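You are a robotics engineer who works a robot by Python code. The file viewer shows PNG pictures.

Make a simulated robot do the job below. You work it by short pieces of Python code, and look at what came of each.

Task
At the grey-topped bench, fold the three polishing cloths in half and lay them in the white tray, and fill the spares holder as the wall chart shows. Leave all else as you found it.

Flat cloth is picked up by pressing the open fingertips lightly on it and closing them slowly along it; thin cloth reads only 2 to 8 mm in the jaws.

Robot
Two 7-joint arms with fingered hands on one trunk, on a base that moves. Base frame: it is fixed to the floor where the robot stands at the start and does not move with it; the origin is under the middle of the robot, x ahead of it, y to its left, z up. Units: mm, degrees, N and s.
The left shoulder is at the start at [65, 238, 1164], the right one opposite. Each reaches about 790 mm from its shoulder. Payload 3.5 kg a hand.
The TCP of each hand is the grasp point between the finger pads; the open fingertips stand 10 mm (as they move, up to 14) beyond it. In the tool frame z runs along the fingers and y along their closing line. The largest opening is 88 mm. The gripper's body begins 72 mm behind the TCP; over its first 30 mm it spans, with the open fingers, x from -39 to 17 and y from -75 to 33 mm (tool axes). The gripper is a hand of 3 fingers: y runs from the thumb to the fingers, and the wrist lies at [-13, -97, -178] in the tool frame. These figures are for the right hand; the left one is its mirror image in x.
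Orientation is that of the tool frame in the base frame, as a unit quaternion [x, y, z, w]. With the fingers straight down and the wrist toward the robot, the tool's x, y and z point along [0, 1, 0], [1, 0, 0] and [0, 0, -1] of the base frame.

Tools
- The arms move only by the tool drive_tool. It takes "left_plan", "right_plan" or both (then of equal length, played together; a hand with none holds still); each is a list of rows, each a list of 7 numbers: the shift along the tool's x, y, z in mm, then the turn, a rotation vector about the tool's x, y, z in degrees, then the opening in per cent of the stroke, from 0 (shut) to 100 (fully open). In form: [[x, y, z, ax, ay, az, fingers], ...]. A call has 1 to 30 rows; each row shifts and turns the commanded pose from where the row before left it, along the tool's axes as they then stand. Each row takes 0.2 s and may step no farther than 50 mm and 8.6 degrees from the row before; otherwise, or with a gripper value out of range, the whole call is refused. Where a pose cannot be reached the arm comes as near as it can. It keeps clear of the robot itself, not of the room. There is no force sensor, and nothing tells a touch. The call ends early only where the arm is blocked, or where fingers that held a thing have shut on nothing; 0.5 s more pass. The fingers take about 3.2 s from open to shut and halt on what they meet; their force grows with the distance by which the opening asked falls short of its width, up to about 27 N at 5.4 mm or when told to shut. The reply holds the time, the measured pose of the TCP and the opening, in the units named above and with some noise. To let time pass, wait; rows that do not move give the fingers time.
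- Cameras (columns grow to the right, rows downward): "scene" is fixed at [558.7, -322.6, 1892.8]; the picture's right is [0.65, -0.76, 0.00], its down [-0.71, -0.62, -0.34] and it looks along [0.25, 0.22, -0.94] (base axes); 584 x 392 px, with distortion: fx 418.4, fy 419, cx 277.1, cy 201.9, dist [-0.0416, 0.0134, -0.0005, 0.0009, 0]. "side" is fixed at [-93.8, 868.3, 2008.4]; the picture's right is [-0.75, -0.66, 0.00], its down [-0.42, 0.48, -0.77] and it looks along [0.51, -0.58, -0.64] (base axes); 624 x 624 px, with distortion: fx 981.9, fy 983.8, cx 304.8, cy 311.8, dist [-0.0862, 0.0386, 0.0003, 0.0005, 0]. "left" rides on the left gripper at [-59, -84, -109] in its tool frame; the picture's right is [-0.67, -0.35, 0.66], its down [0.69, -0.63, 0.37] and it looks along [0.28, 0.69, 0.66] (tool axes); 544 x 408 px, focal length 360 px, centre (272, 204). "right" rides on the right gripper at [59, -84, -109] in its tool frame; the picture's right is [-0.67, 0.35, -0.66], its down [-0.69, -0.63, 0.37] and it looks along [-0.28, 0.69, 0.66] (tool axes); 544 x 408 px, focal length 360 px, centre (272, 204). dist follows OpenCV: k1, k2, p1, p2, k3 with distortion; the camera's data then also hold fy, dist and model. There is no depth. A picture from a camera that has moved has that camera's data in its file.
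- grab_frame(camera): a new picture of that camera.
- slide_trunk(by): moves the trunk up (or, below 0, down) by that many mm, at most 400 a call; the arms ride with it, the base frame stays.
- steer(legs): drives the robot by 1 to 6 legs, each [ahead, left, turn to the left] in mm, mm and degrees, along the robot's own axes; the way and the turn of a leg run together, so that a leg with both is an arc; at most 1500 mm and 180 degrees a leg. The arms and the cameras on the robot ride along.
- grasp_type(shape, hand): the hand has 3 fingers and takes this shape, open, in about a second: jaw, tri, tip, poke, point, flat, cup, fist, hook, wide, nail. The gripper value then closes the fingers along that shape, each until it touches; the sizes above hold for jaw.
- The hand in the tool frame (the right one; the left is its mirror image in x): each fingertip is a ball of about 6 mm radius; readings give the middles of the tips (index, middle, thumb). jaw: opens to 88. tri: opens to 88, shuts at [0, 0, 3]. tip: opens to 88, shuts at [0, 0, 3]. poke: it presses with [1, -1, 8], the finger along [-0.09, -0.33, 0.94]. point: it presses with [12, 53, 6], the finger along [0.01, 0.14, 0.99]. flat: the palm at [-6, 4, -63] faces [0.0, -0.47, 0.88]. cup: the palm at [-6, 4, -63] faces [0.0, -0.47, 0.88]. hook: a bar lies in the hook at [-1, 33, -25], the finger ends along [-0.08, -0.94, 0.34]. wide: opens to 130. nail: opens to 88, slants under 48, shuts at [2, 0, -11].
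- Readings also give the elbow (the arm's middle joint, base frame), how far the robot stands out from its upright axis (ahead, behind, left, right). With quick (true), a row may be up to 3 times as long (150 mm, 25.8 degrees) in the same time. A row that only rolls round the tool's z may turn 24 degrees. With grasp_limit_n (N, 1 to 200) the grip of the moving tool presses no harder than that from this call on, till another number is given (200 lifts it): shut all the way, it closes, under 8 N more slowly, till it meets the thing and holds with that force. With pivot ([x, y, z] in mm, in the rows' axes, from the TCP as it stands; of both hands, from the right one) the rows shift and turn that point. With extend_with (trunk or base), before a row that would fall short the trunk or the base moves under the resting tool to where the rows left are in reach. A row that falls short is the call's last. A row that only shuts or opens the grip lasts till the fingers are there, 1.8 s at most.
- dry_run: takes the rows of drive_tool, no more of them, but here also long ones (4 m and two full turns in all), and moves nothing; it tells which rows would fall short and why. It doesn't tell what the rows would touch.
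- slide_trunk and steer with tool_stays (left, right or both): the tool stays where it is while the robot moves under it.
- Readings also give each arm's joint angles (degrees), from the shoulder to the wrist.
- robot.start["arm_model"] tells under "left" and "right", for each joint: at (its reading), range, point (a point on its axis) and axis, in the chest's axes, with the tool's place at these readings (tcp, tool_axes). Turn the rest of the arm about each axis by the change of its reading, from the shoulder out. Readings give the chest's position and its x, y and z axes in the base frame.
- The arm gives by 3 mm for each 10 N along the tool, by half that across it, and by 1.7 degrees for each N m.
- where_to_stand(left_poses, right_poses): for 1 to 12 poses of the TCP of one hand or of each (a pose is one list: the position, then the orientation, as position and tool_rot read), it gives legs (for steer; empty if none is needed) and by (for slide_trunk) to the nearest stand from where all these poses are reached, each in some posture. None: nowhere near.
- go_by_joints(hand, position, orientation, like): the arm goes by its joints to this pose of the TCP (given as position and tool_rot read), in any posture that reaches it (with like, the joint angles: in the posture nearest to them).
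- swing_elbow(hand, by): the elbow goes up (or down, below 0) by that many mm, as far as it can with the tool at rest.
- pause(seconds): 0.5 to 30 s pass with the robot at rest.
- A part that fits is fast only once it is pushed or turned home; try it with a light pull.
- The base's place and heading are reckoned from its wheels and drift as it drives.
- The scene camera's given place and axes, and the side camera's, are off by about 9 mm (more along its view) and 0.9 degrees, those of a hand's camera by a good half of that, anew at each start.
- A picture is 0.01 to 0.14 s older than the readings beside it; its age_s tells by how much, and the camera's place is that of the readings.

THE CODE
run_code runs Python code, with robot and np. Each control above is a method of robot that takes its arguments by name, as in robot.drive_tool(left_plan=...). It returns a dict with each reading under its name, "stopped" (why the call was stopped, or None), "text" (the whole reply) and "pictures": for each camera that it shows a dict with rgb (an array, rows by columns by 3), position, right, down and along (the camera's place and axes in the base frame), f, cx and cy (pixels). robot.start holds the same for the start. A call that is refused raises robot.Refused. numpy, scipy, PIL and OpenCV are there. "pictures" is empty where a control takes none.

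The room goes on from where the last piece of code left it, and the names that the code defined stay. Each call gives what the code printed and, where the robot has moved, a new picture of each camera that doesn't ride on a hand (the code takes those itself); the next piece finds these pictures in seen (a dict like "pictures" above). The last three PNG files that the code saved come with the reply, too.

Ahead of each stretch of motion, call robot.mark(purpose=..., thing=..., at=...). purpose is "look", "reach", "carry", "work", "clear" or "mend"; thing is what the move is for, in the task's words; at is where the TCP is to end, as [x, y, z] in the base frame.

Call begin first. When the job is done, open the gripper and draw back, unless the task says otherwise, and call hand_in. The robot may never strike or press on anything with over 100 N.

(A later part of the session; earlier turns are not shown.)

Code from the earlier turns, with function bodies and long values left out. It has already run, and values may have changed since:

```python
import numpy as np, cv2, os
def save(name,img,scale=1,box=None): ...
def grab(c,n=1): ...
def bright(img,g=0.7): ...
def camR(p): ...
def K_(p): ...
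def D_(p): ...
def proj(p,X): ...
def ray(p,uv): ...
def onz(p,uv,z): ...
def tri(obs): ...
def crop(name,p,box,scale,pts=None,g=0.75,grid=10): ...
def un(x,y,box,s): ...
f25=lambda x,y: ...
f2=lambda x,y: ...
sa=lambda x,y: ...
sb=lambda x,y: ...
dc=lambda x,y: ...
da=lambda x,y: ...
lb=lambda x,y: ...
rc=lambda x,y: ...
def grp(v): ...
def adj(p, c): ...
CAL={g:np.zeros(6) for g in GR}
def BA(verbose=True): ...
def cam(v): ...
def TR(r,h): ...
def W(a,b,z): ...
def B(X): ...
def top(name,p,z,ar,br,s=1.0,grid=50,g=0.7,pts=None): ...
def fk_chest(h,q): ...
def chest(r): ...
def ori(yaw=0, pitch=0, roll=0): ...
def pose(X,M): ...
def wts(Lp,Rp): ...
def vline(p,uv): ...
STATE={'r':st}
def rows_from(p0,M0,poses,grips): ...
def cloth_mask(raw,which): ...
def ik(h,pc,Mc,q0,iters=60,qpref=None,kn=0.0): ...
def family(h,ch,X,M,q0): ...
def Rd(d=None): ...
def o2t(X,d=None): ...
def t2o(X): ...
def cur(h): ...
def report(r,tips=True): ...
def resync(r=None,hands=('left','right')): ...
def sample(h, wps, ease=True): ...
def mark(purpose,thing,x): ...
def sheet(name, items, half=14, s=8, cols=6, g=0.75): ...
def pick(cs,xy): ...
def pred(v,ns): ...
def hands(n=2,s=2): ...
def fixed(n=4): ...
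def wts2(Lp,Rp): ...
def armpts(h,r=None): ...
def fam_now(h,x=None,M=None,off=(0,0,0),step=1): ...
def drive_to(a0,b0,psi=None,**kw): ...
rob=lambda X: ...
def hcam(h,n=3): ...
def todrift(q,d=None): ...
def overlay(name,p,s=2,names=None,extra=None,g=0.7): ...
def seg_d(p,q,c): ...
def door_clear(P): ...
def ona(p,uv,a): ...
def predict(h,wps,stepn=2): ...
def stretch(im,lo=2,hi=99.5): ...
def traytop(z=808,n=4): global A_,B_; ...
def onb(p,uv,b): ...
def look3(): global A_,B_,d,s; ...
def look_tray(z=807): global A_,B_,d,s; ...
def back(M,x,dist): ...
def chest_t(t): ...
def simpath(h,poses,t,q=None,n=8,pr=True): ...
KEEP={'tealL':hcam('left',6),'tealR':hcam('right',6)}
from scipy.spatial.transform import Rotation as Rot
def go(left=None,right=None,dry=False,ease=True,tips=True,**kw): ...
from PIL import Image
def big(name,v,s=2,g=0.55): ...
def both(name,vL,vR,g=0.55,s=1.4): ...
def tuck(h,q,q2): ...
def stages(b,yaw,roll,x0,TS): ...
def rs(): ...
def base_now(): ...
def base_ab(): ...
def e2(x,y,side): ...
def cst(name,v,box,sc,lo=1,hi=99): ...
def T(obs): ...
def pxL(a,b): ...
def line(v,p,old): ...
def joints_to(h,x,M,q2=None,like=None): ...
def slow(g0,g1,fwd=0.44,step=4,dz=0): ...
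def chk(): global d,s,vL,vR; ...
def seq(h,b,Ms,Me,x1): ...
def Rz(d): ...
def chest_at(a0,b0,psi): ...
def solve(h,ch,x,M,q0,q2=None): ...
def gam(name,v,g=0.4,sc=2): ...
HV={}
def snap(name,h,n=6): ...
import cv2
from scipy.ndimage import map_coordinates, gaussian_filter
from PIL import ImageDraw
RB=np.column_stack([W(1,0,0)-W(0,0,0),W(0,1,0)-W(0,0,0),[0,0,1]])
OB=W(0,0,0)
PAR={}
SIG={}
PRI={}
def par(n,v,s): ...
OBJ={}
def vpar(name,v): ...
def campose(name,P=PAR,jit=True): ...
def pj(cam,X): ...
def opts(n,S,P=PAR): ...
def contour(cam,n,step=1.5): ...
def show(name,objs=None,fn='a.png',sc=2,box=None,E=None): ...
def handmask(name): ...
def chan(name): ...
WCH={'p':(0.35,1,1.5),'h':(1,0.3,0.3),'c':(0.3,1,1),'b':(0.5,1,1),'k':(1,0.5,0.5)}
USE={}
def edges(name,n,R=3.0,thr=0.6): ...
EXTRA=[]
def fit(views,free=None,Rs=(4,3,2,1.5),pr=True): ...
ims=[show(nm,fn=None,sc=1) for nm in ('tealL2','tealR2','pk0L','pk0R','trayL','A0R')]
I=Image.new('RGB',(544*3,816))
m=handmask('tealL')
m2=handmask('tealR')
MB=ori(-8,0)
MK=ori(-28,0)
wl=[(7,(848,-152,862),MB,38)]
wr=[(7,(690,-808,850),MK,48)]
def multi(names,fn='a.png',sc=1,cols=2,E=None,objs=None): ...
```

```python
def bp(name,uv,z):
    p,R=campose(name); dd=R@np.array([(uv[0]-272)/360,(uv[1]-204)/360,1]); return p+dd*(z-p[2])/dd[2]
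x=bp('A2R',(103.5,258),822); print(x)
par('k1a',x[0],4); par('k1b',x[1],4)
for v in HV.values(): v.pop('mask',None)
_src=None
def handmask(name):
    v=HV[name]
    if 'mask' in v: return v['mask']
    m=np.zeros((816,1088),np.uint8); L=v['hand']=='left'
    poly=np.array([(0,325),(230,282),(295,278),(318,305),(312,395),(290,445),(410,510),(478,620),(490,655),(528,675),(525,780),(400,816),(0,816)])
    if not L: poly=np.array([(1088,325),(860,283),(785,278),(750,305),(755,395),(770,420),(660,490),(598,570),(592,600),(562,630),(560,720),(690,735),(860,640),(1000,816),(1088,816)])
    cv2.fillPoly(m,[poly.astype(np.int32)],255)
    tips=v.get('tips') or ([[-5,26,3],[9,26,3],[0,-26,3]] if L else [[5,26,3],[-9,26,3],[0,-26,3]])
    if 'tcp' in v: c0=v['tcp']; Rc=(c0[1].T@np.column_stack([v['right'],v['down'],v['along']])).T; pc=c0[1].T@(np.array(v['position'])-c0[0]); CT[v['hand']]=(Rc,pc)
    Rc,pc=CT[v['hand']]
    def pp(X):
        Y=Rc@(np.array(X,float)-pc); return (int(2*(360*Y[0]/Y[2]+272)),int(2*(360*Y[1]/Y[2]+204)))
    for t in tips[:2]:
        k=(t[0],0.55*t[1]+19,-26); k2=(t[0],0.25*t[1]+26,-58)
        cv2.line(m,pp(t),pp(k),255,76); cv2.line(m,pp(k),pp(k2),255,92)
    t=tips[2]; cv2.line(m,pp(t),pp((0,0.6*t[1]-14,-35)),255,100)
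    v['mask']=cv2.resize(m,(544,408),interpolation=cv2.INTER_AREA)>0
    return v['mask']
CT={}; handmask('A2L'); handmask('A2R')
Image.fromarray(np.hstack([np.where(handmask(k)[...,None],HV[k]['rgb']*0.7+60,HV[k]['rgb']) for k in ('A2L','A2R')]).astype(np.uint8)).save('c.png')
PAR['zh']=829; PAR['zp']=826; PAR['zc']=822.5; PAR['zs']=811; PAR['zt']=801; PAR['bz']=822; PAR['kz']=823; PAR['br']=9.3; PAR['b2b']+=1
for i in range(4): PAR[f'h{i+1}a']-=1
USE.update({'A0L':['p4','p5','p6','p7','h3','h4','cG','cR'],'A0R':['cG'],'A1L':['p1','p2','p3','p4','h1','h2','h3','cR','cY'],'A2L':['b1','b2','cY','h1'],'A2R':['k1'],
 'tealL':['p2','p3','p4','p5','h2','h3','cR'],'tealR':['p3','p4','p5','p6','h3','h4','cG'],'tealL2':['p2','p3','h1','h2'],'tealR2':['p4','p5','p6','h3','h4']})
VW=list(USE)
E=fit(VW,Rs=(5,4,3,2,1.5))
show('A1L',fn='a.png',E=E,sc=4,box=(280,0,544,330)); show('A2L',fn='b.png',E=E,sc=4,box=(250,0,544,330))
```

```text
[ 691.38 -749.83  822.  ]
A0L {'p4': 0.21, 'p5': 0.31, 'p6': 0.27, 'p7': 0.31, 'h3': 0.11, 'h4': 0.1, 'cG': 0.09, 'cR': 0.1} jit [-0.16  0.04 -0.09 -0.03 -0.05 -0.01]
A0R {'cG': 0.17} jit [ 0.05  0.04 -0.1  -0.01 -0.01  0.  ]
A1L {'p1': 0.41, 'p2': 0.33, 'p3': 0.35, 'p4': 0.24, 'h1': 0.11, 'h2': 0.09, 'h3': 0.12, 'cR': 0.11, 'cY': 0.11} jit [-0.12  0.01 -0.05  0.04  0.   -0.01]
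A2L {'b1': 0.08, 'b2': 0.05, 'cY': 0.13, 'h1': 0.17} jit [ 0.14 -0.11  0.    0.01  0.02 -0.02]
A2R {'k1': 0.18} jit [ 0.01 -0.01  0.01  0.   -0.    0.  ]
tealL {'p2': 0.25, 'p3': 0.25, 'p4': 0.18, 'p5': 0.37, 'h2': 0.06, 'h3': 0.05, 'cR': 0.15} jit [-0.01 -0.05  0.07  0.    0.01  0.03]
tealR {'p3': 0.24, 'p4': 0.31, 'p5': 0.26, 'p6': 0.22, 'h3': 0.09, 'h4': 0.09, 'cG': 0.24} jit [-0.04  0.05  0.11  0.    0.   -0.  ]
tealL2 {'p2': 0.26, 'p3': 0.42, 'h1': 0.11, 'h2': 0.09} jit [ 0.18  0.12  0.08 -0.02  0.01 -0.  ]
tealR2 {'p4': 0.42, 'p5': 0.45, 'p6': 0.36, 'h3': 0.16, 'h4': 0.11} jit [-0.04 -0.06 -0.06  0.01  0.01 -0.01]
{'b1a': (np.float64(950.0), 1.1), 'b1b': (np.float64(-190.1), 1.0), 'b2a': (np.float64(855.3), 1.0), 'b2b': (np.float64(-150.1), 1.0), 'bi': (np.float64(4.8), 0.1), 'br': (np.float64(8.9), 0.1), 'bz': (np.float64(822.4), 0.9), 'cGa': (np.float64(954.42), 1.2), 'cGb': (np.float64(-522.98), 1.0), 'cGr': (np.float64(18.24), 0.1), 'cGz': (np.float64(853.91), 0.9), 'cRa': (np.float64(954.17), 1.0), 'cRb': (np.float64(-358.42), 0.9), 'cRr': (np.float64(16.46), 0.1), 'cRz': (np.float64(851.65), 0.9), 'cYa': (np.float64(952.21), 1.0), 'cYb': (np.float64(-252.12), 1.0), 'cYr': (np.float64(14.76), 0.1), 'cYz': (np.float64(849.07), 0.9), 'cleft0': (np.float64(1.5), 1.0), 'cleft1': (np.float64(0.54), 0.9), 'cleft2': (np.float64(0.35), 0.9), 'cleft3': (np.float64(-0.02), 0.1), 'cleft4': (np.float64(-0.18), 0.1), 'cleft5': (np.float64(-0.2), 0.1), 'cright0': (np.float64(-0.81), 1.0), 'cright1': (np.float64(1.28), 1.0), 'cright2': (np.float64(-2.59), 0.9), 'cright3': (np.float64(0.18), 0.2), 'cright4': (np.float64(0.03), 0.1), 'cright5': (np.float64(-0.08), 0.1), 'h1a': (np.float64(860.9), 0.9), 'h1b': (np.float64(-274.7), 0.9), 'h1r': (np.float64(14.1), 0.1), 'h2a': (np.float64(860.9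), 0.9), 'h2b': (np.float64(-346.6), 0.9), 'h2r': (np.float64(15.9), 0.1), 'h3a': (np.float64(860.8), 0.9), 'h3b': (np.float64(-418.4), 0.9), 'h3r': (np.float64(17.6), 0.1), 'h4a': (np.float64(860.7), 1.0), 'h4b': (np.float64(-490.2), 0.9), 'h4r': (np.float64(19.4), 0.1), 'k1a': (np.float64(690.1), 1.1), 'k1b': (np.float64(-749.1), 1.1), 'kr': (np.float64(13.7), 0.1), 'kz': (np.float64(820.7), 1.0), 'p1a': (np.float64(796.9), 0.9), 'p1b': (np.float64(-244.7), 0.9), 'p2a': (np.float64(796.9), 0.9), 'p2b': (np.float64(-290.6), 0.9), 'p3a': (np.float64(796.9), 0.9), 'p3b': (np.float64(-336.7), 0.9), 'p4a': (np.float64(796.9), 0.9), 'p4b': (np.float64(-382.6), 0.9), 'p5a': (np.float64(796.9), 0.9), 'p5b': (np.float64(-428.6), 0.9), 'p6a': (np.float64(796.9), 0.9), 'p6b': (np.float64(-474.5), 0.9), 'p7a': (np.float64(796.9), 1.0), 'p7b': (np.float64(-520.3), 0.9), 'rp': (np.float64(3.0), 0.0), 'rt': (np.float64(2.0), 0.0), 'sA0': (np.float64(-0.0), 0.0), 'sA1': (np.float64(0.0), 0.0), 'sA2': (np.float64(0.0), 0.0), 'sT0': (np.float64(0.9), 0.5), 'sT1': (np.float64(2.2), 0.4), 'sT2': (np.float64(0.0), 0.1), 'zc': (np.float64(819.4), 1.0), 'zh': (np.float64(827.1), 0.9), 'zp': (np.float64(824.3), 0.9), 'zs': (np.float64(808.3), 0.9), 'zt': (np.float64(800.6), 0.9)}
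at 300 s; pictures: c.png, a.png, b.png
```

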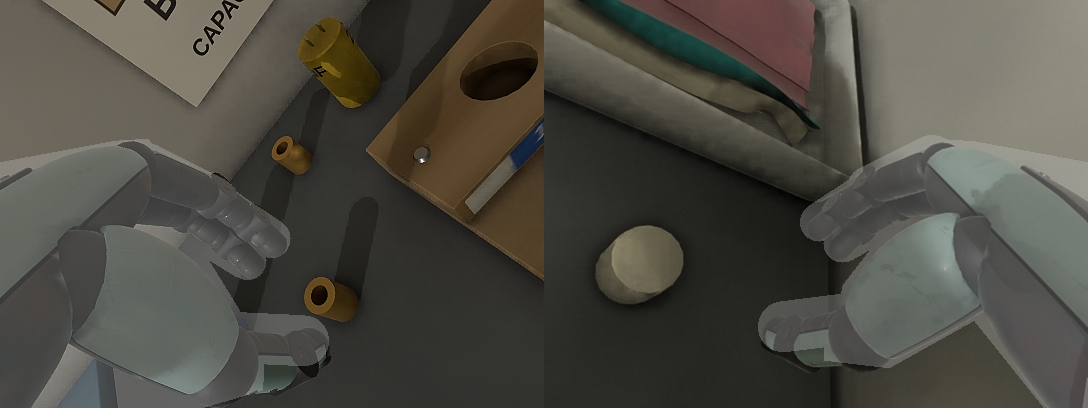

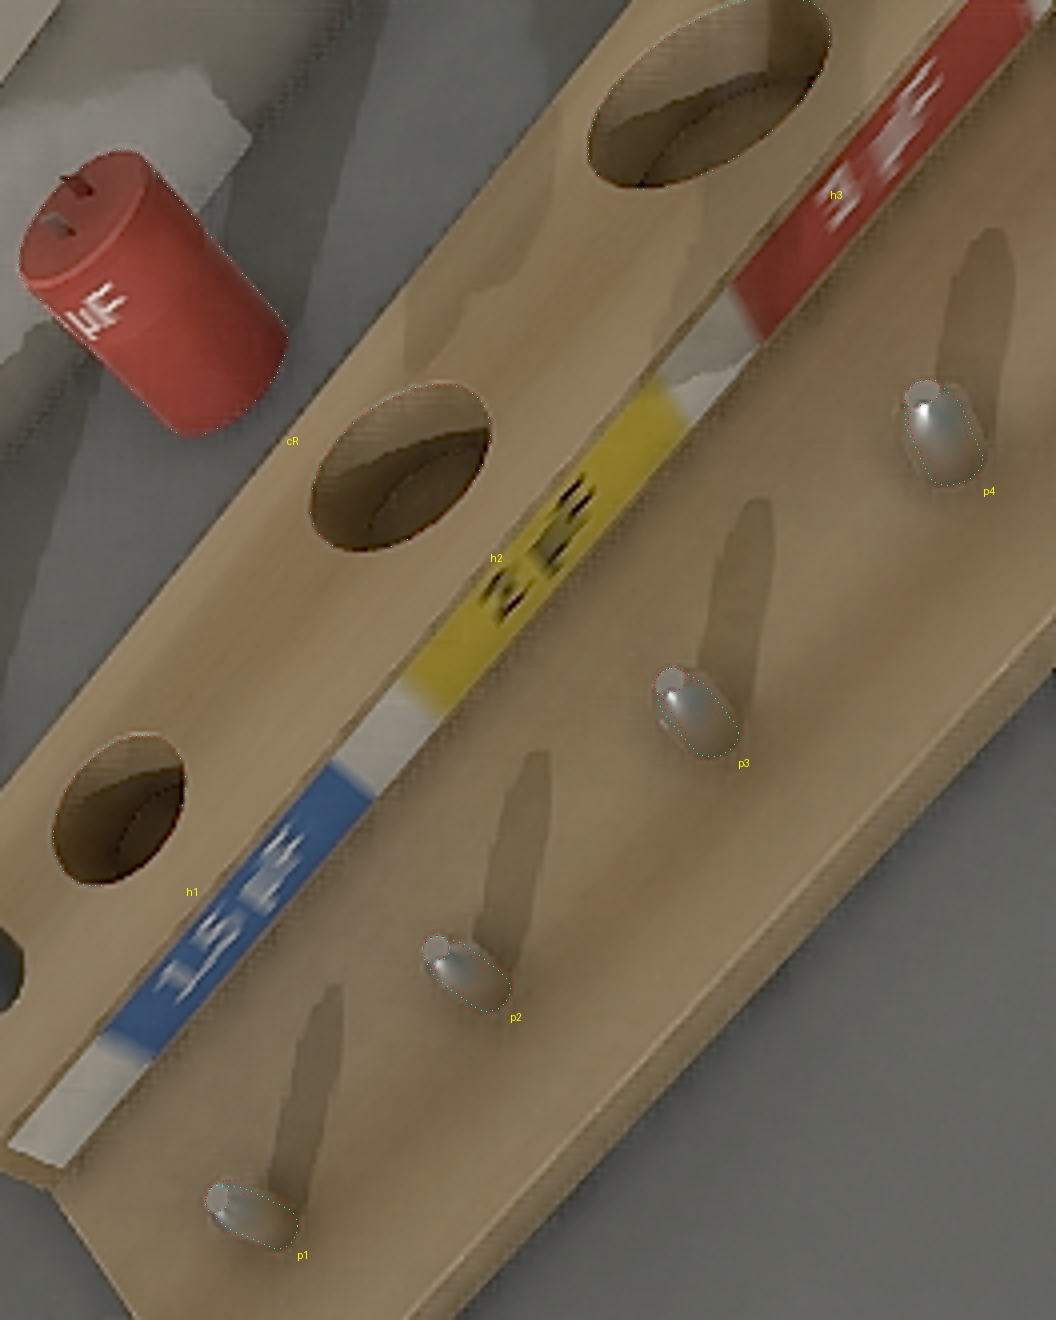

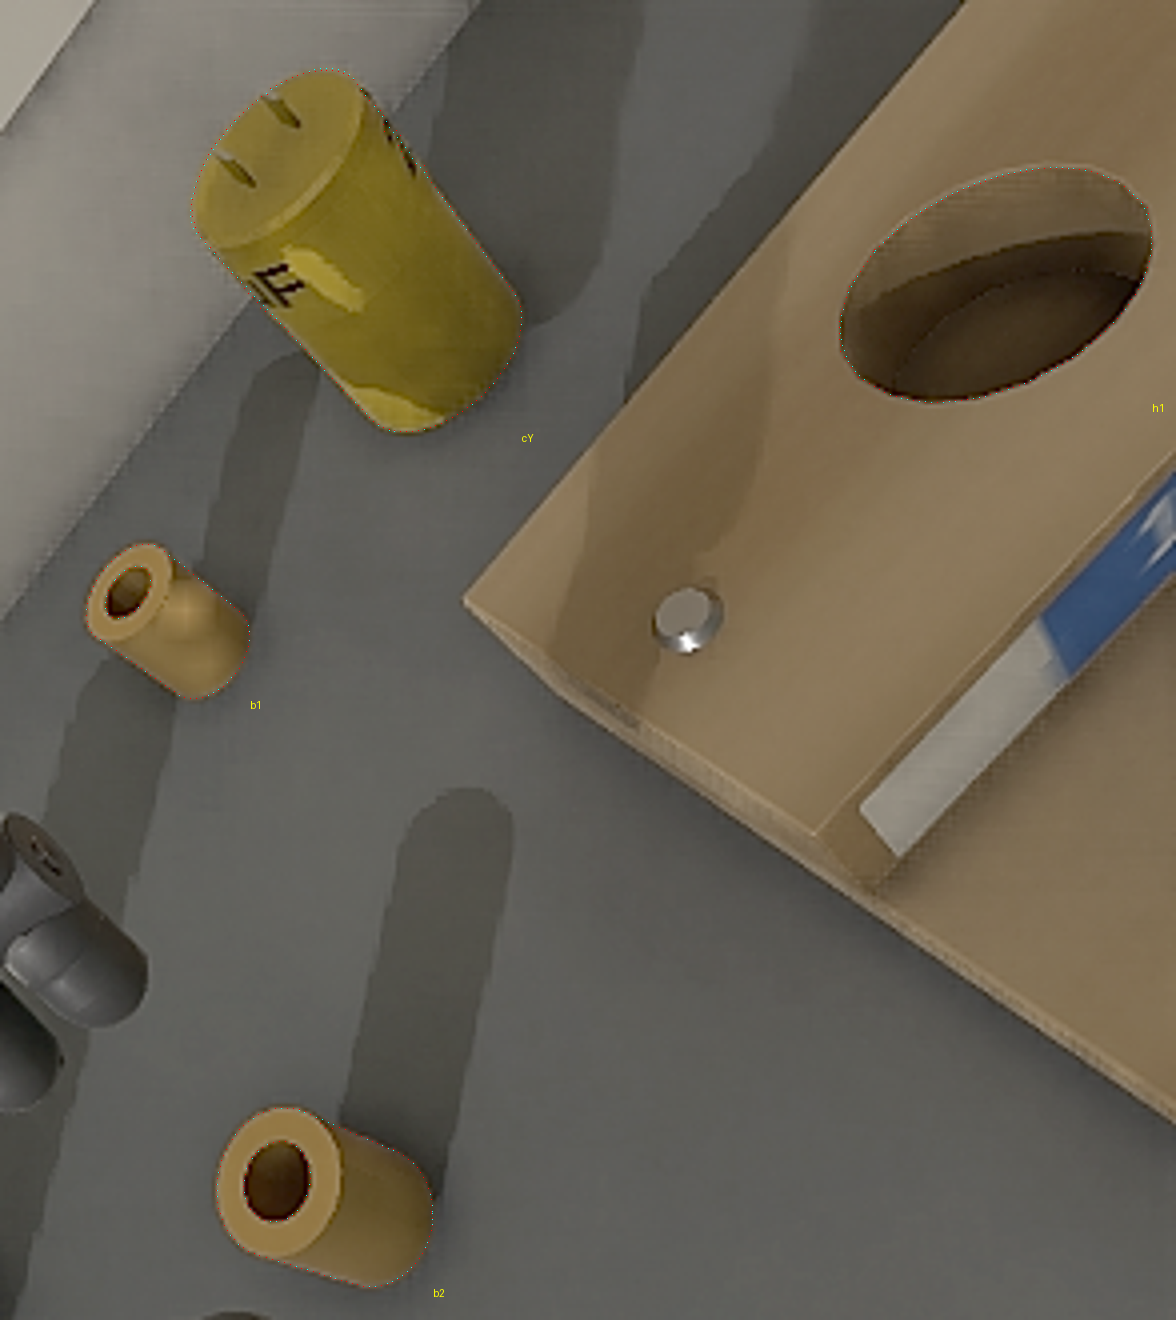

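```python
print(cur('left'), cur('right'))
print({k:(round(v,2) if isinstance(v,float) else v) for k,v in PAR.items()})
print(OBJ)
print(USE)
```

```text
(array([ 848., -152.,  862.]), array([[-0.22,  0.98,  0.  ],
       [ 0.98,  0.22,  0.  ],
       [-0.  ,  0.  , -1.  ]])) (array([ 690., -808.,  850.]), array([[ 0.13,  0.99,  0.  ],
       [ 0.99, -0.13,  0.  ],
       [-0.  , -0.  , -1.  ]]))
{'cleft0': np.float64(1.5), 'cleft3': np.float64(-0.02), 'cleft1': np.float64(0.54), 'cleft4': np.float64(-0.18), 'cleft2': np.float64(0.35), 'cleft5': np.float64(-0.2), 'cright0': np.float64(-0.81), 'cright3': np.float64(0.18), 'cright1': np.float64(1.28), 'cright4': np.float64(0.03), 'cright2': np.float64(-2.59), 'cright5': np.float64(-0.08), 'zt': np.float64(800.57), 'zs': np.float64(808.3), 'zh': np.float64(827.1), 'zp': np.float64(824.32), 'zc': np.float64(819.44), 'rp': np.float64(3.03), 'rt': np.float64(1.95), 'p1a': np.float64(796.89), 'p1b': np.float64(-244.69), 'p2a': np.float64(796.87), 'p2b': np.float64(-290.62), 'p3a': np.float64(796.91), 'p3b': np.float64(-336.66), 'p4a': np.float64(796.89), 'p4b': np.float64(-382.61), 'p5a': np.float64(796.88), 'p5b': np.float64(-428.56), 'p6a': np.float64(796.95), 'p6b': np.float64(-474.53), 'p7a': np.float64(796.89), 'p7b': np.float64(-520.31), 'h1a': np.float64(860.9), 'h1b': np.float64(-274.71), 'h1r': np.float64(14.13), 'h2a': np.float64(860.85), 'h2b': np.float64(-346.56), 'h2r': np.float64(15.89), 'h3a': np.float64(860.78), 'h3b': np.float64(-418.4), 'h3r': np.float64(17.62), 'h4a': np.float64(860.71), 'h4b': np.float64(-490.22), 'h4r': np.float64(19.37), 'cBa': 893.0, 'cBb': -80.0, 'cBr': 12.5, 'cBz': 846.0, 'cYa': np.float64(952.21), 'cYb': np.float64(-252.12), 'cYr': np.float64(14.76), 'cYz': np.float64(849.07), 'cRa':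 np.float64(954.17), 'cRb': np.float64(-358.42), 'cRr': np.float64(16.46), 'cRz': np.float64(851.65), 'cGa': np.float64(954.42), 'cGb': np.float64(-522.98), 'cGr': np.float64(18.24), 'cGz': np.float64(853.91), 'br': np.float64(8.86), 'bz': np.float64(822.37), 'bi': np.float64(4.79), 'kr': np.float64(13.68), 'kz': np.float64(820.71), 'b1a': np.float64(950.05), 'b1b': np.float64(-190.05), 'b2a': np.float64(855.27), 'b2b': np.float64(-150.1), 'b3a': 548.0, 'b3b': -232.0, 'b4a': 545.0, 'b4b': -522.0, 'k1a': np.float64(690.12), 'k1b': np.float64(-749.06), 'k2a': 599.0, 'k2b': -815.0, 'k3a': 531.0, 'k3b': -821.0, 'vA0L0': np.float64(-0.16), 'vA0L3': np.float64(-0.03), 'vA0L1': np.float64(0.04), 'vA0L4': np.float64(-0.05), 'vA0L2': np.float64(-0.09), 'vA0L5': np.float64(-0.01), 'sA0': np.float64(-0.0), 'sA1': np.float64(0.0), 'sA2': np.float64(0.0), 'vtealL0': np.float64(-0.01), 'vtealL3': np.float64(0.0), 'vtealL1': np.float64(-0.05), 'vtealL4': np.float64(0.01), 'vtealL2': np.float64(0.07), 'vtealL5': np.float64(0.03), 'sT0': np.float64(0.88), 'sT1': np.float64(2.19), 'sT2': np.float64(0.03), 'vtealR0': np.float64(-0.04), 'vtealR3': np.float64(0.0), 'vtealR1': np.float64(0.05), 'vtealR4': np.float64(0.0), 'vtealR2': np.float64(0.11), 'vtealR5': np.float64(-0.0), 'vA0R0': np.float64(0.05), 'vA0R3': np.float64(-0.01), 'vA0R1': np.float64(0.04), 'vA0R4': np.float64(-0.01), 'vA0R2': np.float64(-0.1), 'vA0R5': np.float64(0.0), 'vtealL20': np.float64(0.18), 'vtealL23': np.float64(-0.02), 'vtealL21': np.float64(0.12), 'vtealL24': np.float64(0.01), 'vtealL22': np.float64(0.08), 'vtealL25': np.float64(-0.0), 'vtealR20': np.float64(-0.04), 'vtealR23': np.float64(0.01), 'vtealR21': np.float64(-0.06), 'vtealR24': np.float64(0.01), 'vtealR22': np.float64(-0.06), 'vtealR25': np.float64(-0.01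), 'vpk0L0': 0.0, 'vpk0L3': 0.0, 'vpk0L1': 0.0, 'vpk0L4': 0.0, 'vpk0L2': 0.0, 'vpk0L5': 0.0, 'sP0': 0.0, 'sP1': 0.0, 'sP2': 0.0, 'vpk0R0': 0.0, 'vpk0R3': 0.0, 'vpk0R1': 0.0, 'vpk0R4': 0.0, 'vpk0R2': 0.0, 'vpk0R5': 0.0, 'vtrayL0': 0.0, 'vtrayL3': 0.0, 'vtrayL1': 0.0, 'vtrayL4': 0.0, 'vtrayL2': 0.0, 'vtrayL5': 0.0, 'sY0': 0.0, 'sY1': 0.0, 'sY2': 0.0, 'vtrayR0': 0.0, 'vtrayR3': 0.0, 'vtrayR1': 0.0, 'vtrayR4': 0.0, 'vtrayR2': 0.0, 'vtrayR5': 0.0, 'vA1L0': np.float64(-0.12), 'vA1L3': np.float64(0.04), 'vA1L1': np.float64(0.01), 'vA1L4': np.float64(0.0), 'vA1L2': np.float64(-0.05), 'vA1L5': np.float64(-0.01), 'vA2L0': np.float64(0.14), 'vA2L3': np.float64(0.01), 'vA2L1': np.float64(-0.11), 'vA2L4': np.float64(0.02), 'vA2L2': np.float64(0.0), 'vA2L5': np.float64(-0.02), 'vA1R0': 0.0, 'vA1R3': 0.0, 'vA1R1': 0.0, 'vA1R4': 0.0, 'vA1R2': 0.0, 'vA1R5': 0.0, 'vA2R0': np.float64(0.01), 'vA2R3': np.float64(0.0), 'vA2R1': np.float64(-0.01), 'vA2R4': np.float64(-0.0), 'vA2R2': np.float64(0.01), 'vA2R5': np.float64(0.0)}
{'p1': {'prof': [('rp', 'zs'), ('rp', 'zc'), ('rt', 'zp')], 'hull': True, 'circ': [2]}, 'p2': {'prof': [('rp', 'zs'), ('rp', 'zc'), ('rt', 'zp')], 'hull': True, 'circ': [2]}, 'p3': {'prof': [('rp', 'zs'), ('rp', 'zc'), ('rt', 'zp')], 'hull': True, 'circ': [2]}, 'p4': {'prof': [('rp', 'zs'), ('rp', 'zc'), ('rt', 'zp')], 'hull': True, 'circ': [2]}, 'p5': {'prof': [('rp', 'zs'), ('rp', 'zc'), ('rt', 'zp')], 'hull': True, 'circ': [2]}, 'p6': {'prof': [('rp', 'zs'), ('rp', 'zc'), ('rt', 'zp')], 'hull': True, 'circ': [2]}, 'p7': {'prof': [('rp', 'zs'), ('rp', 'zc'), ('rt', 'zp')], 'hull': True, 'circ': [2]}, 'h1': {'prof': [('h1r', 'zh')], 'hull': False, 'circ': [0]}, 'h2': {'prof': [('h2r', 'zh')], 'hull': False, 'circ': [0]}, 'h3': {'prof': [('h3r', 'zh')], 'hull': False, 'circ':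 [0]}, 'h4': {'prof': [('h4r', 'zh')], 'hull': False, 'circ': [0]}, 'cB': {'prof': [('cBr', 'zt'), ('cBr', 'cBz')], 'hull': True, 'circ': []}, 'cY': {'prof': [('cYr', 'zt'), ('cYr', 'cYz')], 'hull': True, 'circ': []}, 'cR': {'prof': [('cRr', 'zt'), ('cRr', 'cRz')], 'hull': True, 'circ': []}, 'cG': {'prof': [('cGr', 'zt'), ('cGr', 'cGz')], 'hull': True, 'circ': []}, 'b1': {'prof': [('br', 'zt'), ('br', 'bz'), ('bi', 'bz')], 'hull': True, 'circ': [2]}, 'b2': {'prof': [('br', 'zt'), ('br', 'bz'), ('bi', 'bz')], 'hull': True, 'circ': [2]}, 'b3': {'prof': [('br', 'zt'), ('br', 'bz'), ('bi', 'bz')], 'hull': True, 'circ': [2]}, 'b4': {'prof': [('br', 'zt'), ('br', 'bz'), ('bi', 'bz')], 'hull': True, 'circ': [2]}, 'k1': {'prof': [('kr', 'zt'), ('kr', 'kz')], 'hull': True, 'circ': []}, 'k2': {'prof': [('kr', 'zt'), ('kr', 'kz')], 'hull': True, 'circ': []}, 'k3': {'prof': [('kr', 'zt'), ('kr', 'kz')], 'hull': True, 'circ': []}}
{'A0L': ['p4', 'p5', 'p6', 'p7', 'h3', 'h4', 'cG', 'cR'], 'A0R': ['cG'], 'A1L': ['p1', 'p2', 'p3', 'p4', 'h1', 'h2', 'h3', 'cR', 'cY'], 'A2L': ['b1', 'b2', 'cY', 'h1'], 'A2R': ['k1'], 'tealL': ['p2', 'p3', 'p4', 'p5', 'h2', 'h3', 'cR'], 'tealR': ['p3', 'p4', 'p5', 'p6', 'h3', 'h4', 'cG'], 'tealL2': ['p2', 'p3', 'h1', 'h2'], 'tealR2': ['p4', 'p5', 'p6', 'h3', 'h4']}
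at 300 s; pictures: none, as the robot has not moved
```

```python
from PIL import Image
s=robot.grab_frame(camera='scene'); d=robot.grab_frame(camera='side')
ps=s['pictures']['scene']['rgb']; pd=d['pictures']['side']['rgb']
Image.fromarray(ps).resize((1168,784),Image.BICUBIC).save('n_scene.png')
Image.fromarray(pd).resize((1248,1248),Image.BICUBIC).save('n_side.png')
l=robot.grab_frame(camera='left')['pictures']['left']['rgb']; r=robot.grab_frame(camera='right')['pictures']['right']['rgb']
Image.fromarray(np.hstack([l,r])).resize((1632,612),Image.BICUBIC).save('n_hands.png')
```

```text
at 300 s; pictures: n_scene.png, n_side.png, n_hands.png
```

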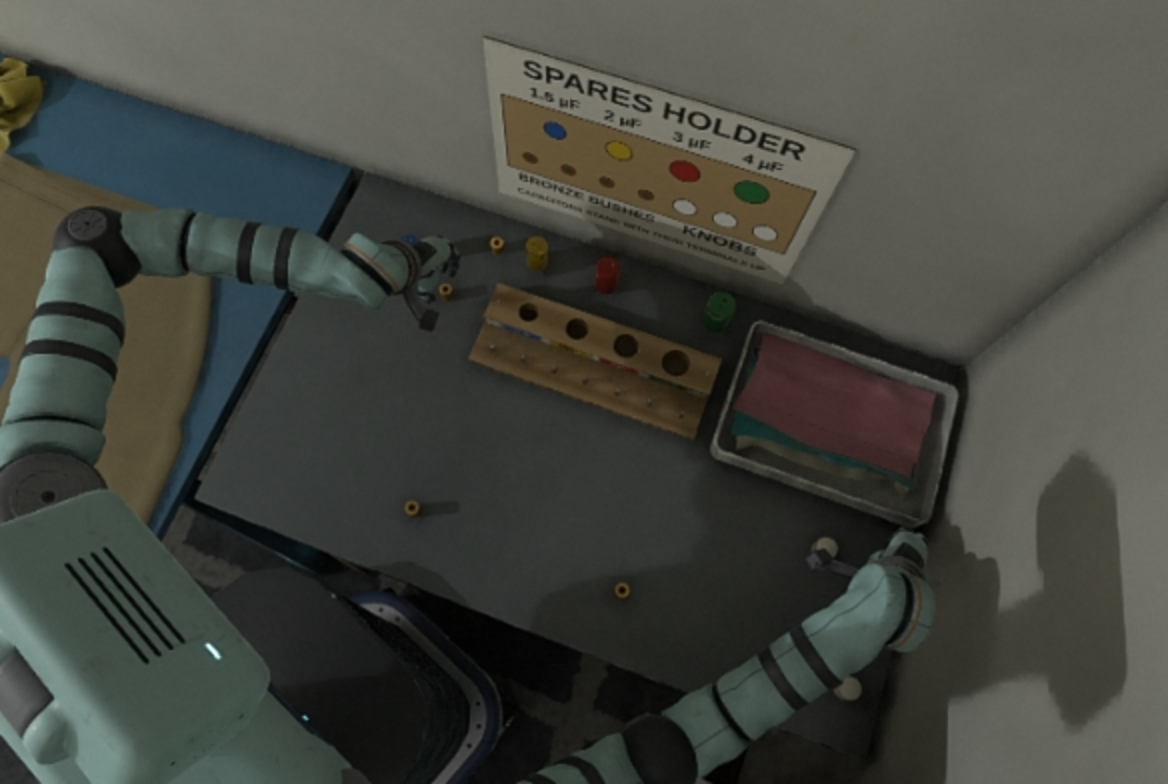

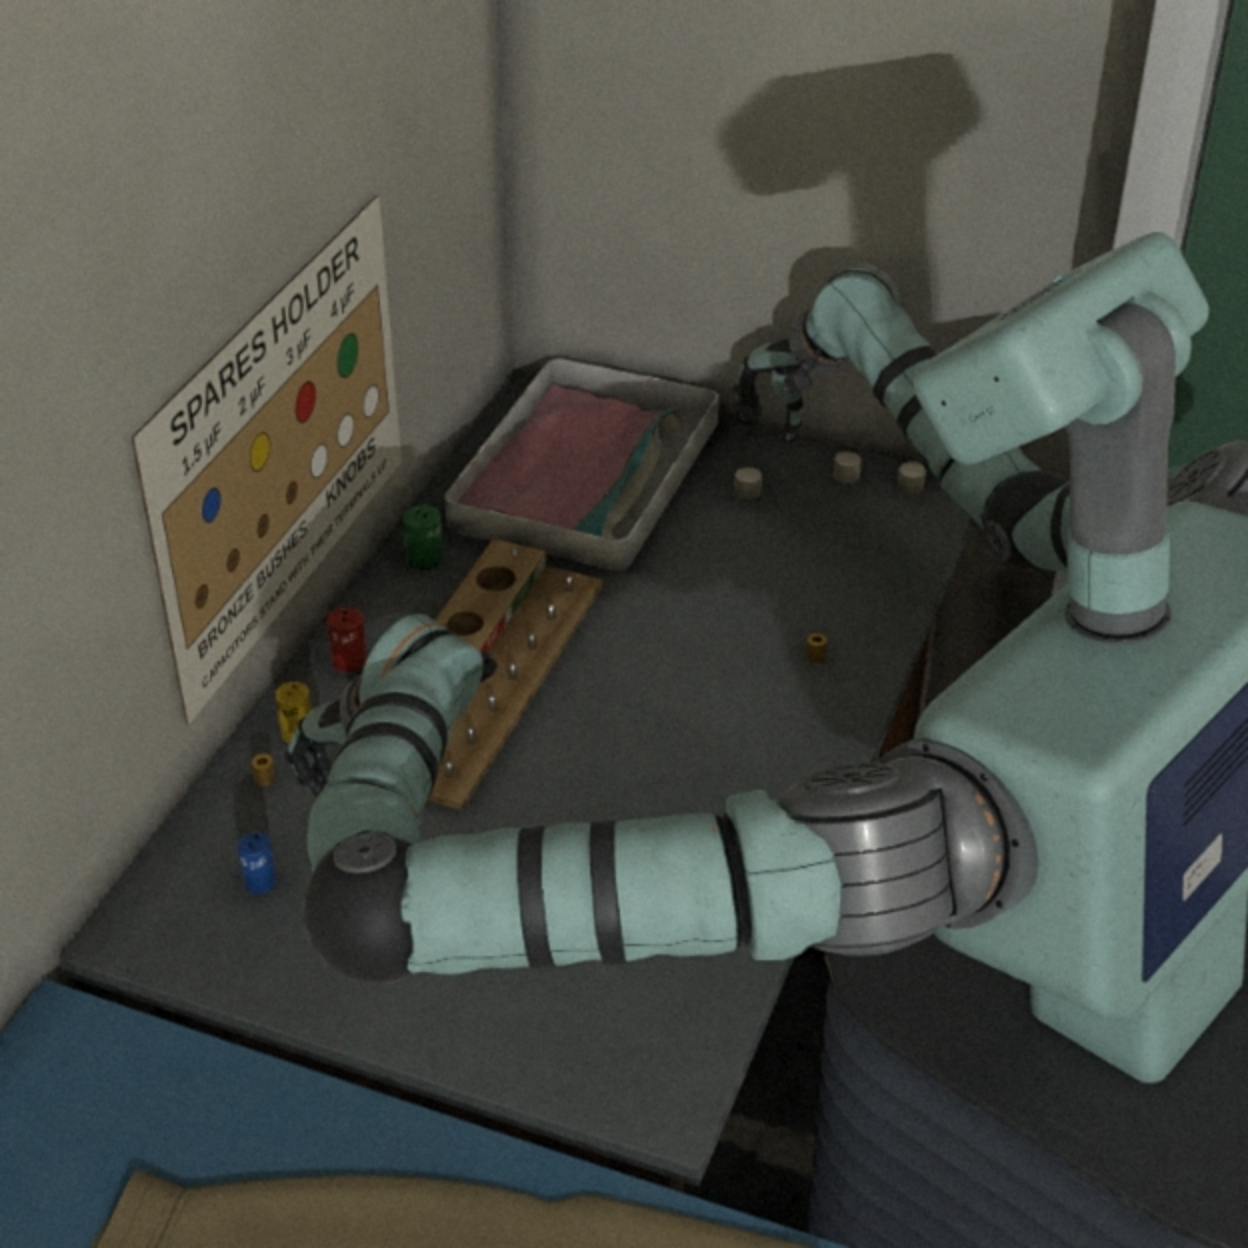

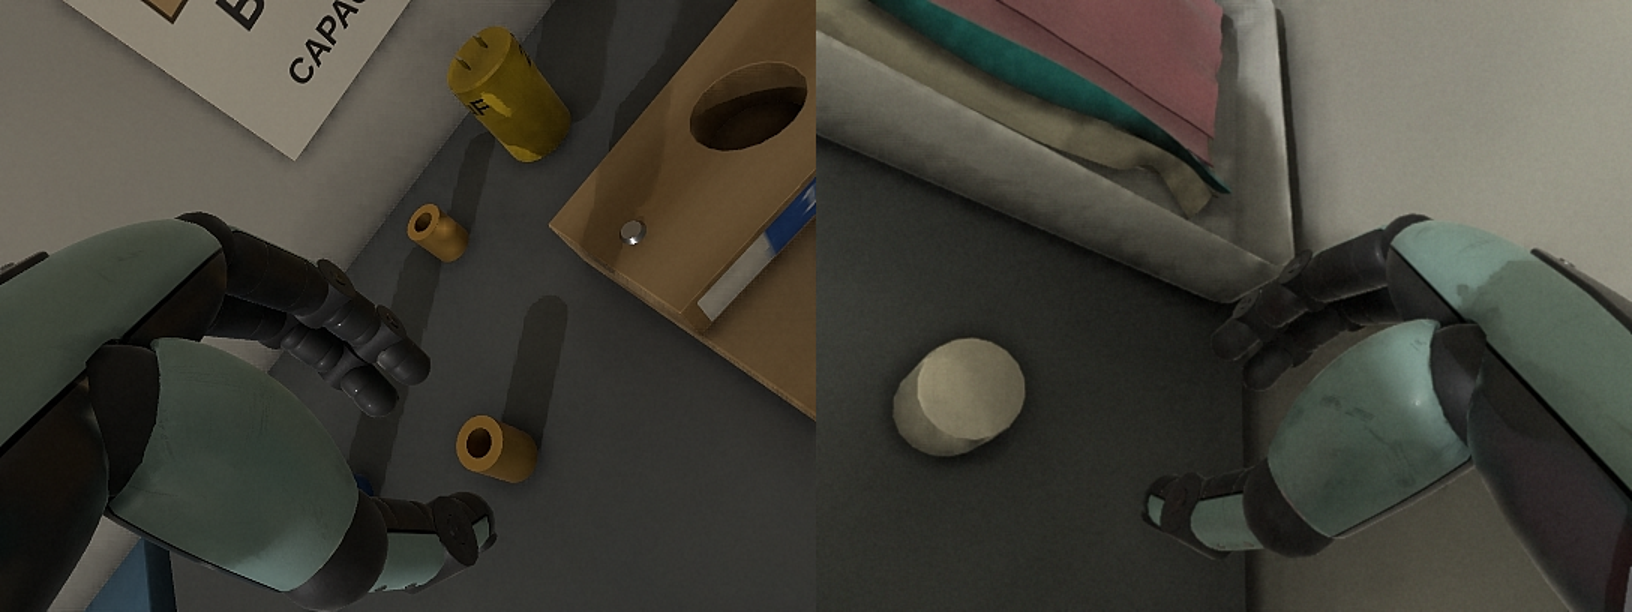

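```python
def axes(yaw):
    y=np.radians(yaw); return np.array([-np.sin(y),np.cos(y),0]),np.array([np.cos(y),np.sin(y),0])
def gp(h,n,yaw,z,ox=1.7,oy=0.6):
    ex,ey=axes(yaw); p=np.array([PAR[n+'a'],PAR[n+'b'],z]); s=1 if h=='right' else -1
    return p+s*ox*ex-oy*ey
def refit(name,objs,extra=()):
    USE[name]=list(objs); fr={o+k for o in objs for k in 'ab'}|set(extra)
    old={k:PAR[k] for k in fr}
    for k in fr:
        PRI[k]=PAR[k]
    E=fit([name],free=lambda x:x in fr,pr=False)
    for o in objs: print(o,np.round([PAR[o+'a'],PAR[o+'b']],2),'moved',np.round([PAR[o+'a']-old[o+'a'],PAR[o+'b']-old[o+'b']],2),'n',len(E[name,o][0]) if (name,o) in E else 0)
    return E
snap('A3L','left'); snap('A3R','right')
E=refit('A3L',['b2']); E.update(refit('A3R',['k1']))
multi(['A3L','A3R'],E=E)
print(gp('left','b2',-8,816),gp('right','k1',-28,816))
print(STATE['r']['left_fingertips'],STATE['r']['right_fingertips'])
g1=gp('right','k1',-28,816); g2=gp('left','b2',-8,816)
wr=[(4,g1+[0,-3,26],MK,48),(8,g1,MK,48)]
predict('right',wr,2)
```

```text
b2 [ 855.34 -149.83] moved [0.06 0.27] n 143
k1 [ 690.09 -749.06] moved [-0.03  0.01] n 173
[ 854.51 -151.43  816.  ] [ 690.36 -747.27  816.  ]
[[-5.1, 22.6, 3.8], [10.8, 23.1, 3.6], [0.6, -24.3, 2.1]] [[5.6, 27.2, 4.0], [-10.7, 27.5, 3.1], [-0.1, -27.6, 1.7]]
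   right 2 e 0.0 [ 50.  25.  20.  70.  41. -94.  23.] el [ 373. -592.  931.] wr [ 596. -745. 1028.] 142.0
   right 4 e 0.0 [ 48.  21.  18.  76.  40. -97.  27.] el [ 370. -576.  915.] wr [ 596. -715. 1023.] 158.0
   right 6 e 0.0 [ 47.  21.  18.  76.  39. -94.  26.] el [ 365. -574.  910.] wr [ 596. -713. 1008.] 159.0
   right 8 e 0.0 [ 46.  21.  17.  75.  38. -92.  26.] el [ 362. -572.  907.] wr [ 596. -712.  997.] 159.0
at 300 s; pictures: a.png
```

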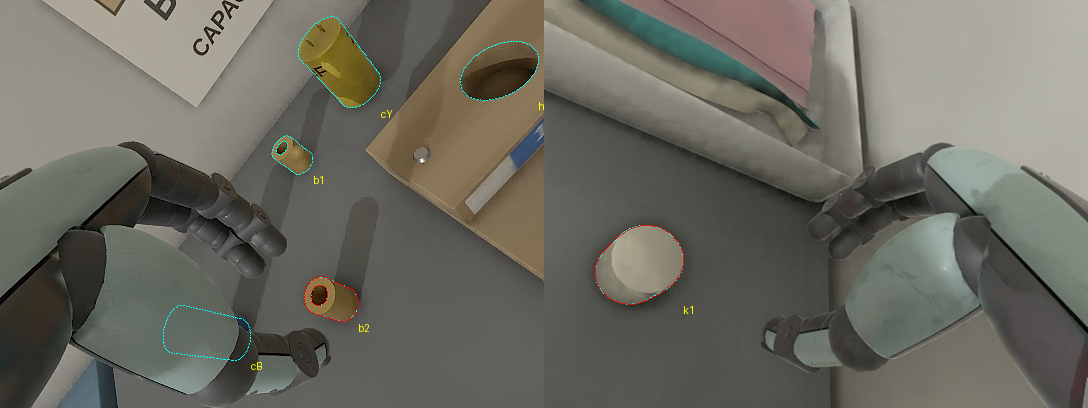

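```python
g1=gp('right','k1',-28,816,2.2); g2=gp('left','b2',-8,816,2.2)
mark('reach','knob and bronze bush',g1)
r=go(left=[(3,g2+[0,0,26],MB,38),(7,g2,MB,38)],right=[(3,g1+[0,-3,26],MK,48),(7,g1,MK,48)])
snap('G1L0','left',3); snap('G1R0','right',3)
r=go(left=[(1,None,None,0)],right=[(1,None,None,0)],grasp_limit_n=10)
snap('G1L','left'); snap('G1R','right')
multi(['G1L0','G1R0','G1L','G1R'],objs=['b2','k1'])
```

```text
t 302.1 stopped None base [ 217.4 -176.3] -20.9 chest [ 240. -183. 1120.] out [700.0, 260.0, 510.0, 420.0]
  left [ 854.3 -150.9  816.1] err [-0.1  1.   0.1] [-0.  -0.2 -0. ] w 34.2 el [ 652.  133. 1074.] q [ 70  62 -73  99  62 -75 101]
      tips [[-5.1, 22.6, 3.8], [10.8, 23.1, 3.6], [0.6, -24.3, 2.1]]
  right [ 692.1 -747.3  815.1] err [ 1.5 -0.5 -0.9] [0.1 0.1 0. ] w 41.9 el [ 363. -572.  908.] q [ 46  21  17  74  38 -91  26]
      tips [[5.6, 27.2, 4.0], [-10.7, 27.5, 3.1], [-0.1, -27.6, 1.7]]
t 303.8 stopped None base [ 217.4 -176.3] -20.9 chest [ 240. -183. 1120.] out [700.0, 260.0, 510.0, 420.0]
  left [ 854.4 -151.   816.3] err [-0.   0.9  0.3] [-0.  -0.2 -0. ] w 8.3 el [ 652.  133. 1074.] q [ 70  62 -73  99  62 -75 101]
      tips [[-5.7, 8.0, 4.0], [9.0, 8.5, 3.9], [-0.1, -13.8, 2.2]]
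  right [ 692.2 -747.4  815.4] err [ 1.6 -0.6 -0.6] [0.1 0.1 0. ] w 20.3 el [ 363. -572.  908.] q [ 46  21  17  74  38 -92  26]
      tips [[4.3, 13.6, 2.4], [-10.3, 16.1, 2.8], [0.0, -18.1, 2.2]]
at 304 s; pictures: scene, side, a.png
```

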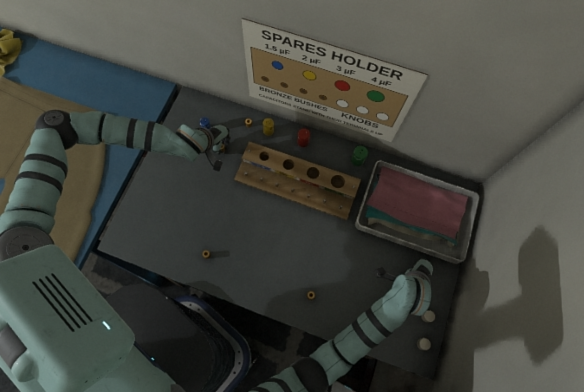

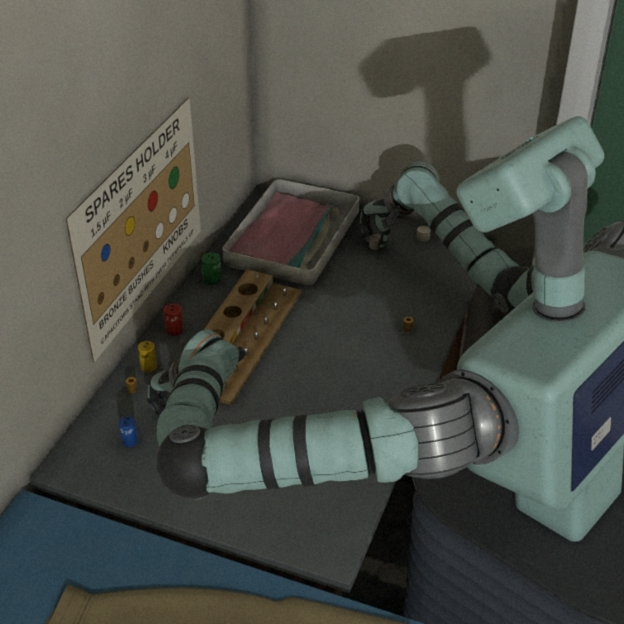

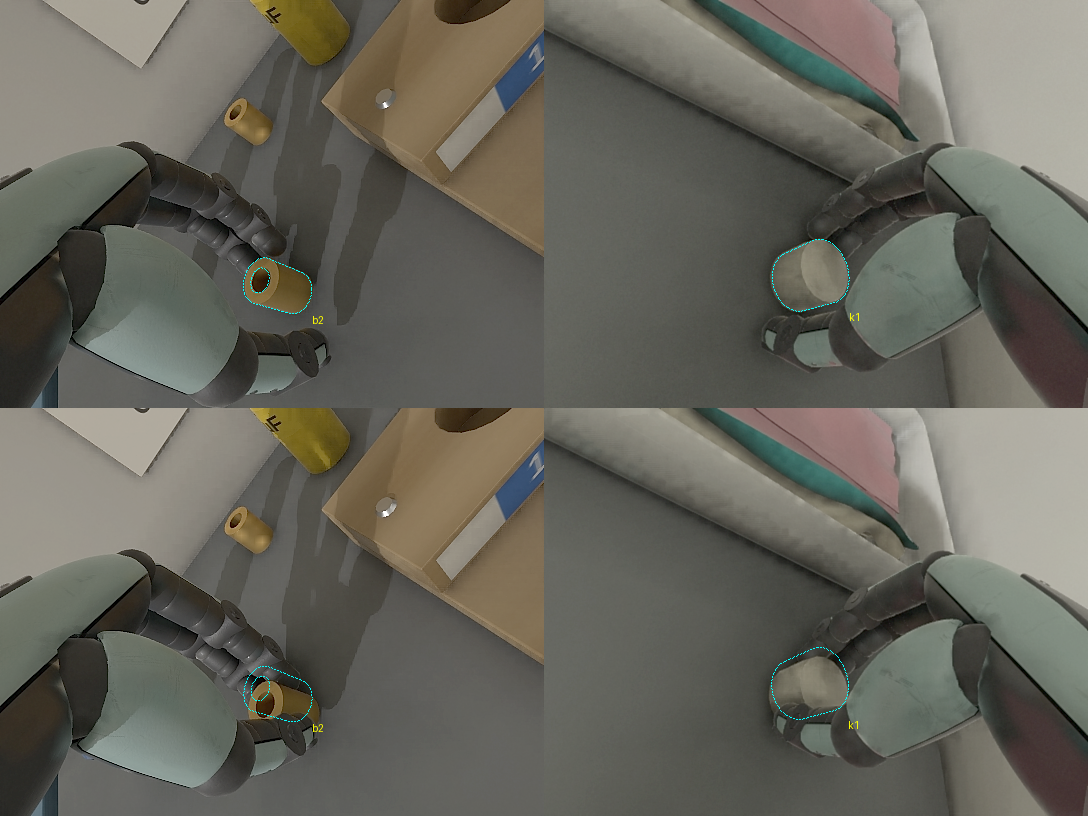

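```python
def zoom(names,boxes,fn='a.png',sc=6,gam=0.55):
    ims=[]
    for nm,bx in zip(names,boxes):
        v=HV[nm]; x0,y0,x1,y1=bx
        im=(255*(np.asarray(v['rgb'],float)[y0:y1,x0:x1]/255)**gam).clip(0,255).astype(np.uint8)
        ims.append(Image.fromarray(im).resize(((x1-x0)*sc,(y1-y0)*sc),Image.BICUBIC))
    I=Image.new('RGB',(sum(i.width for i in ims),max(i.height for i in ims))); x=0
    for i in ims: I.paste(i,(x,0)); x+=i.width
    I.save(fn)
zoom(['G1L','G1R'],[(220,225,350,345),(200,225,330,345)])
```

```text
at 304 s; pictures: a.png
```

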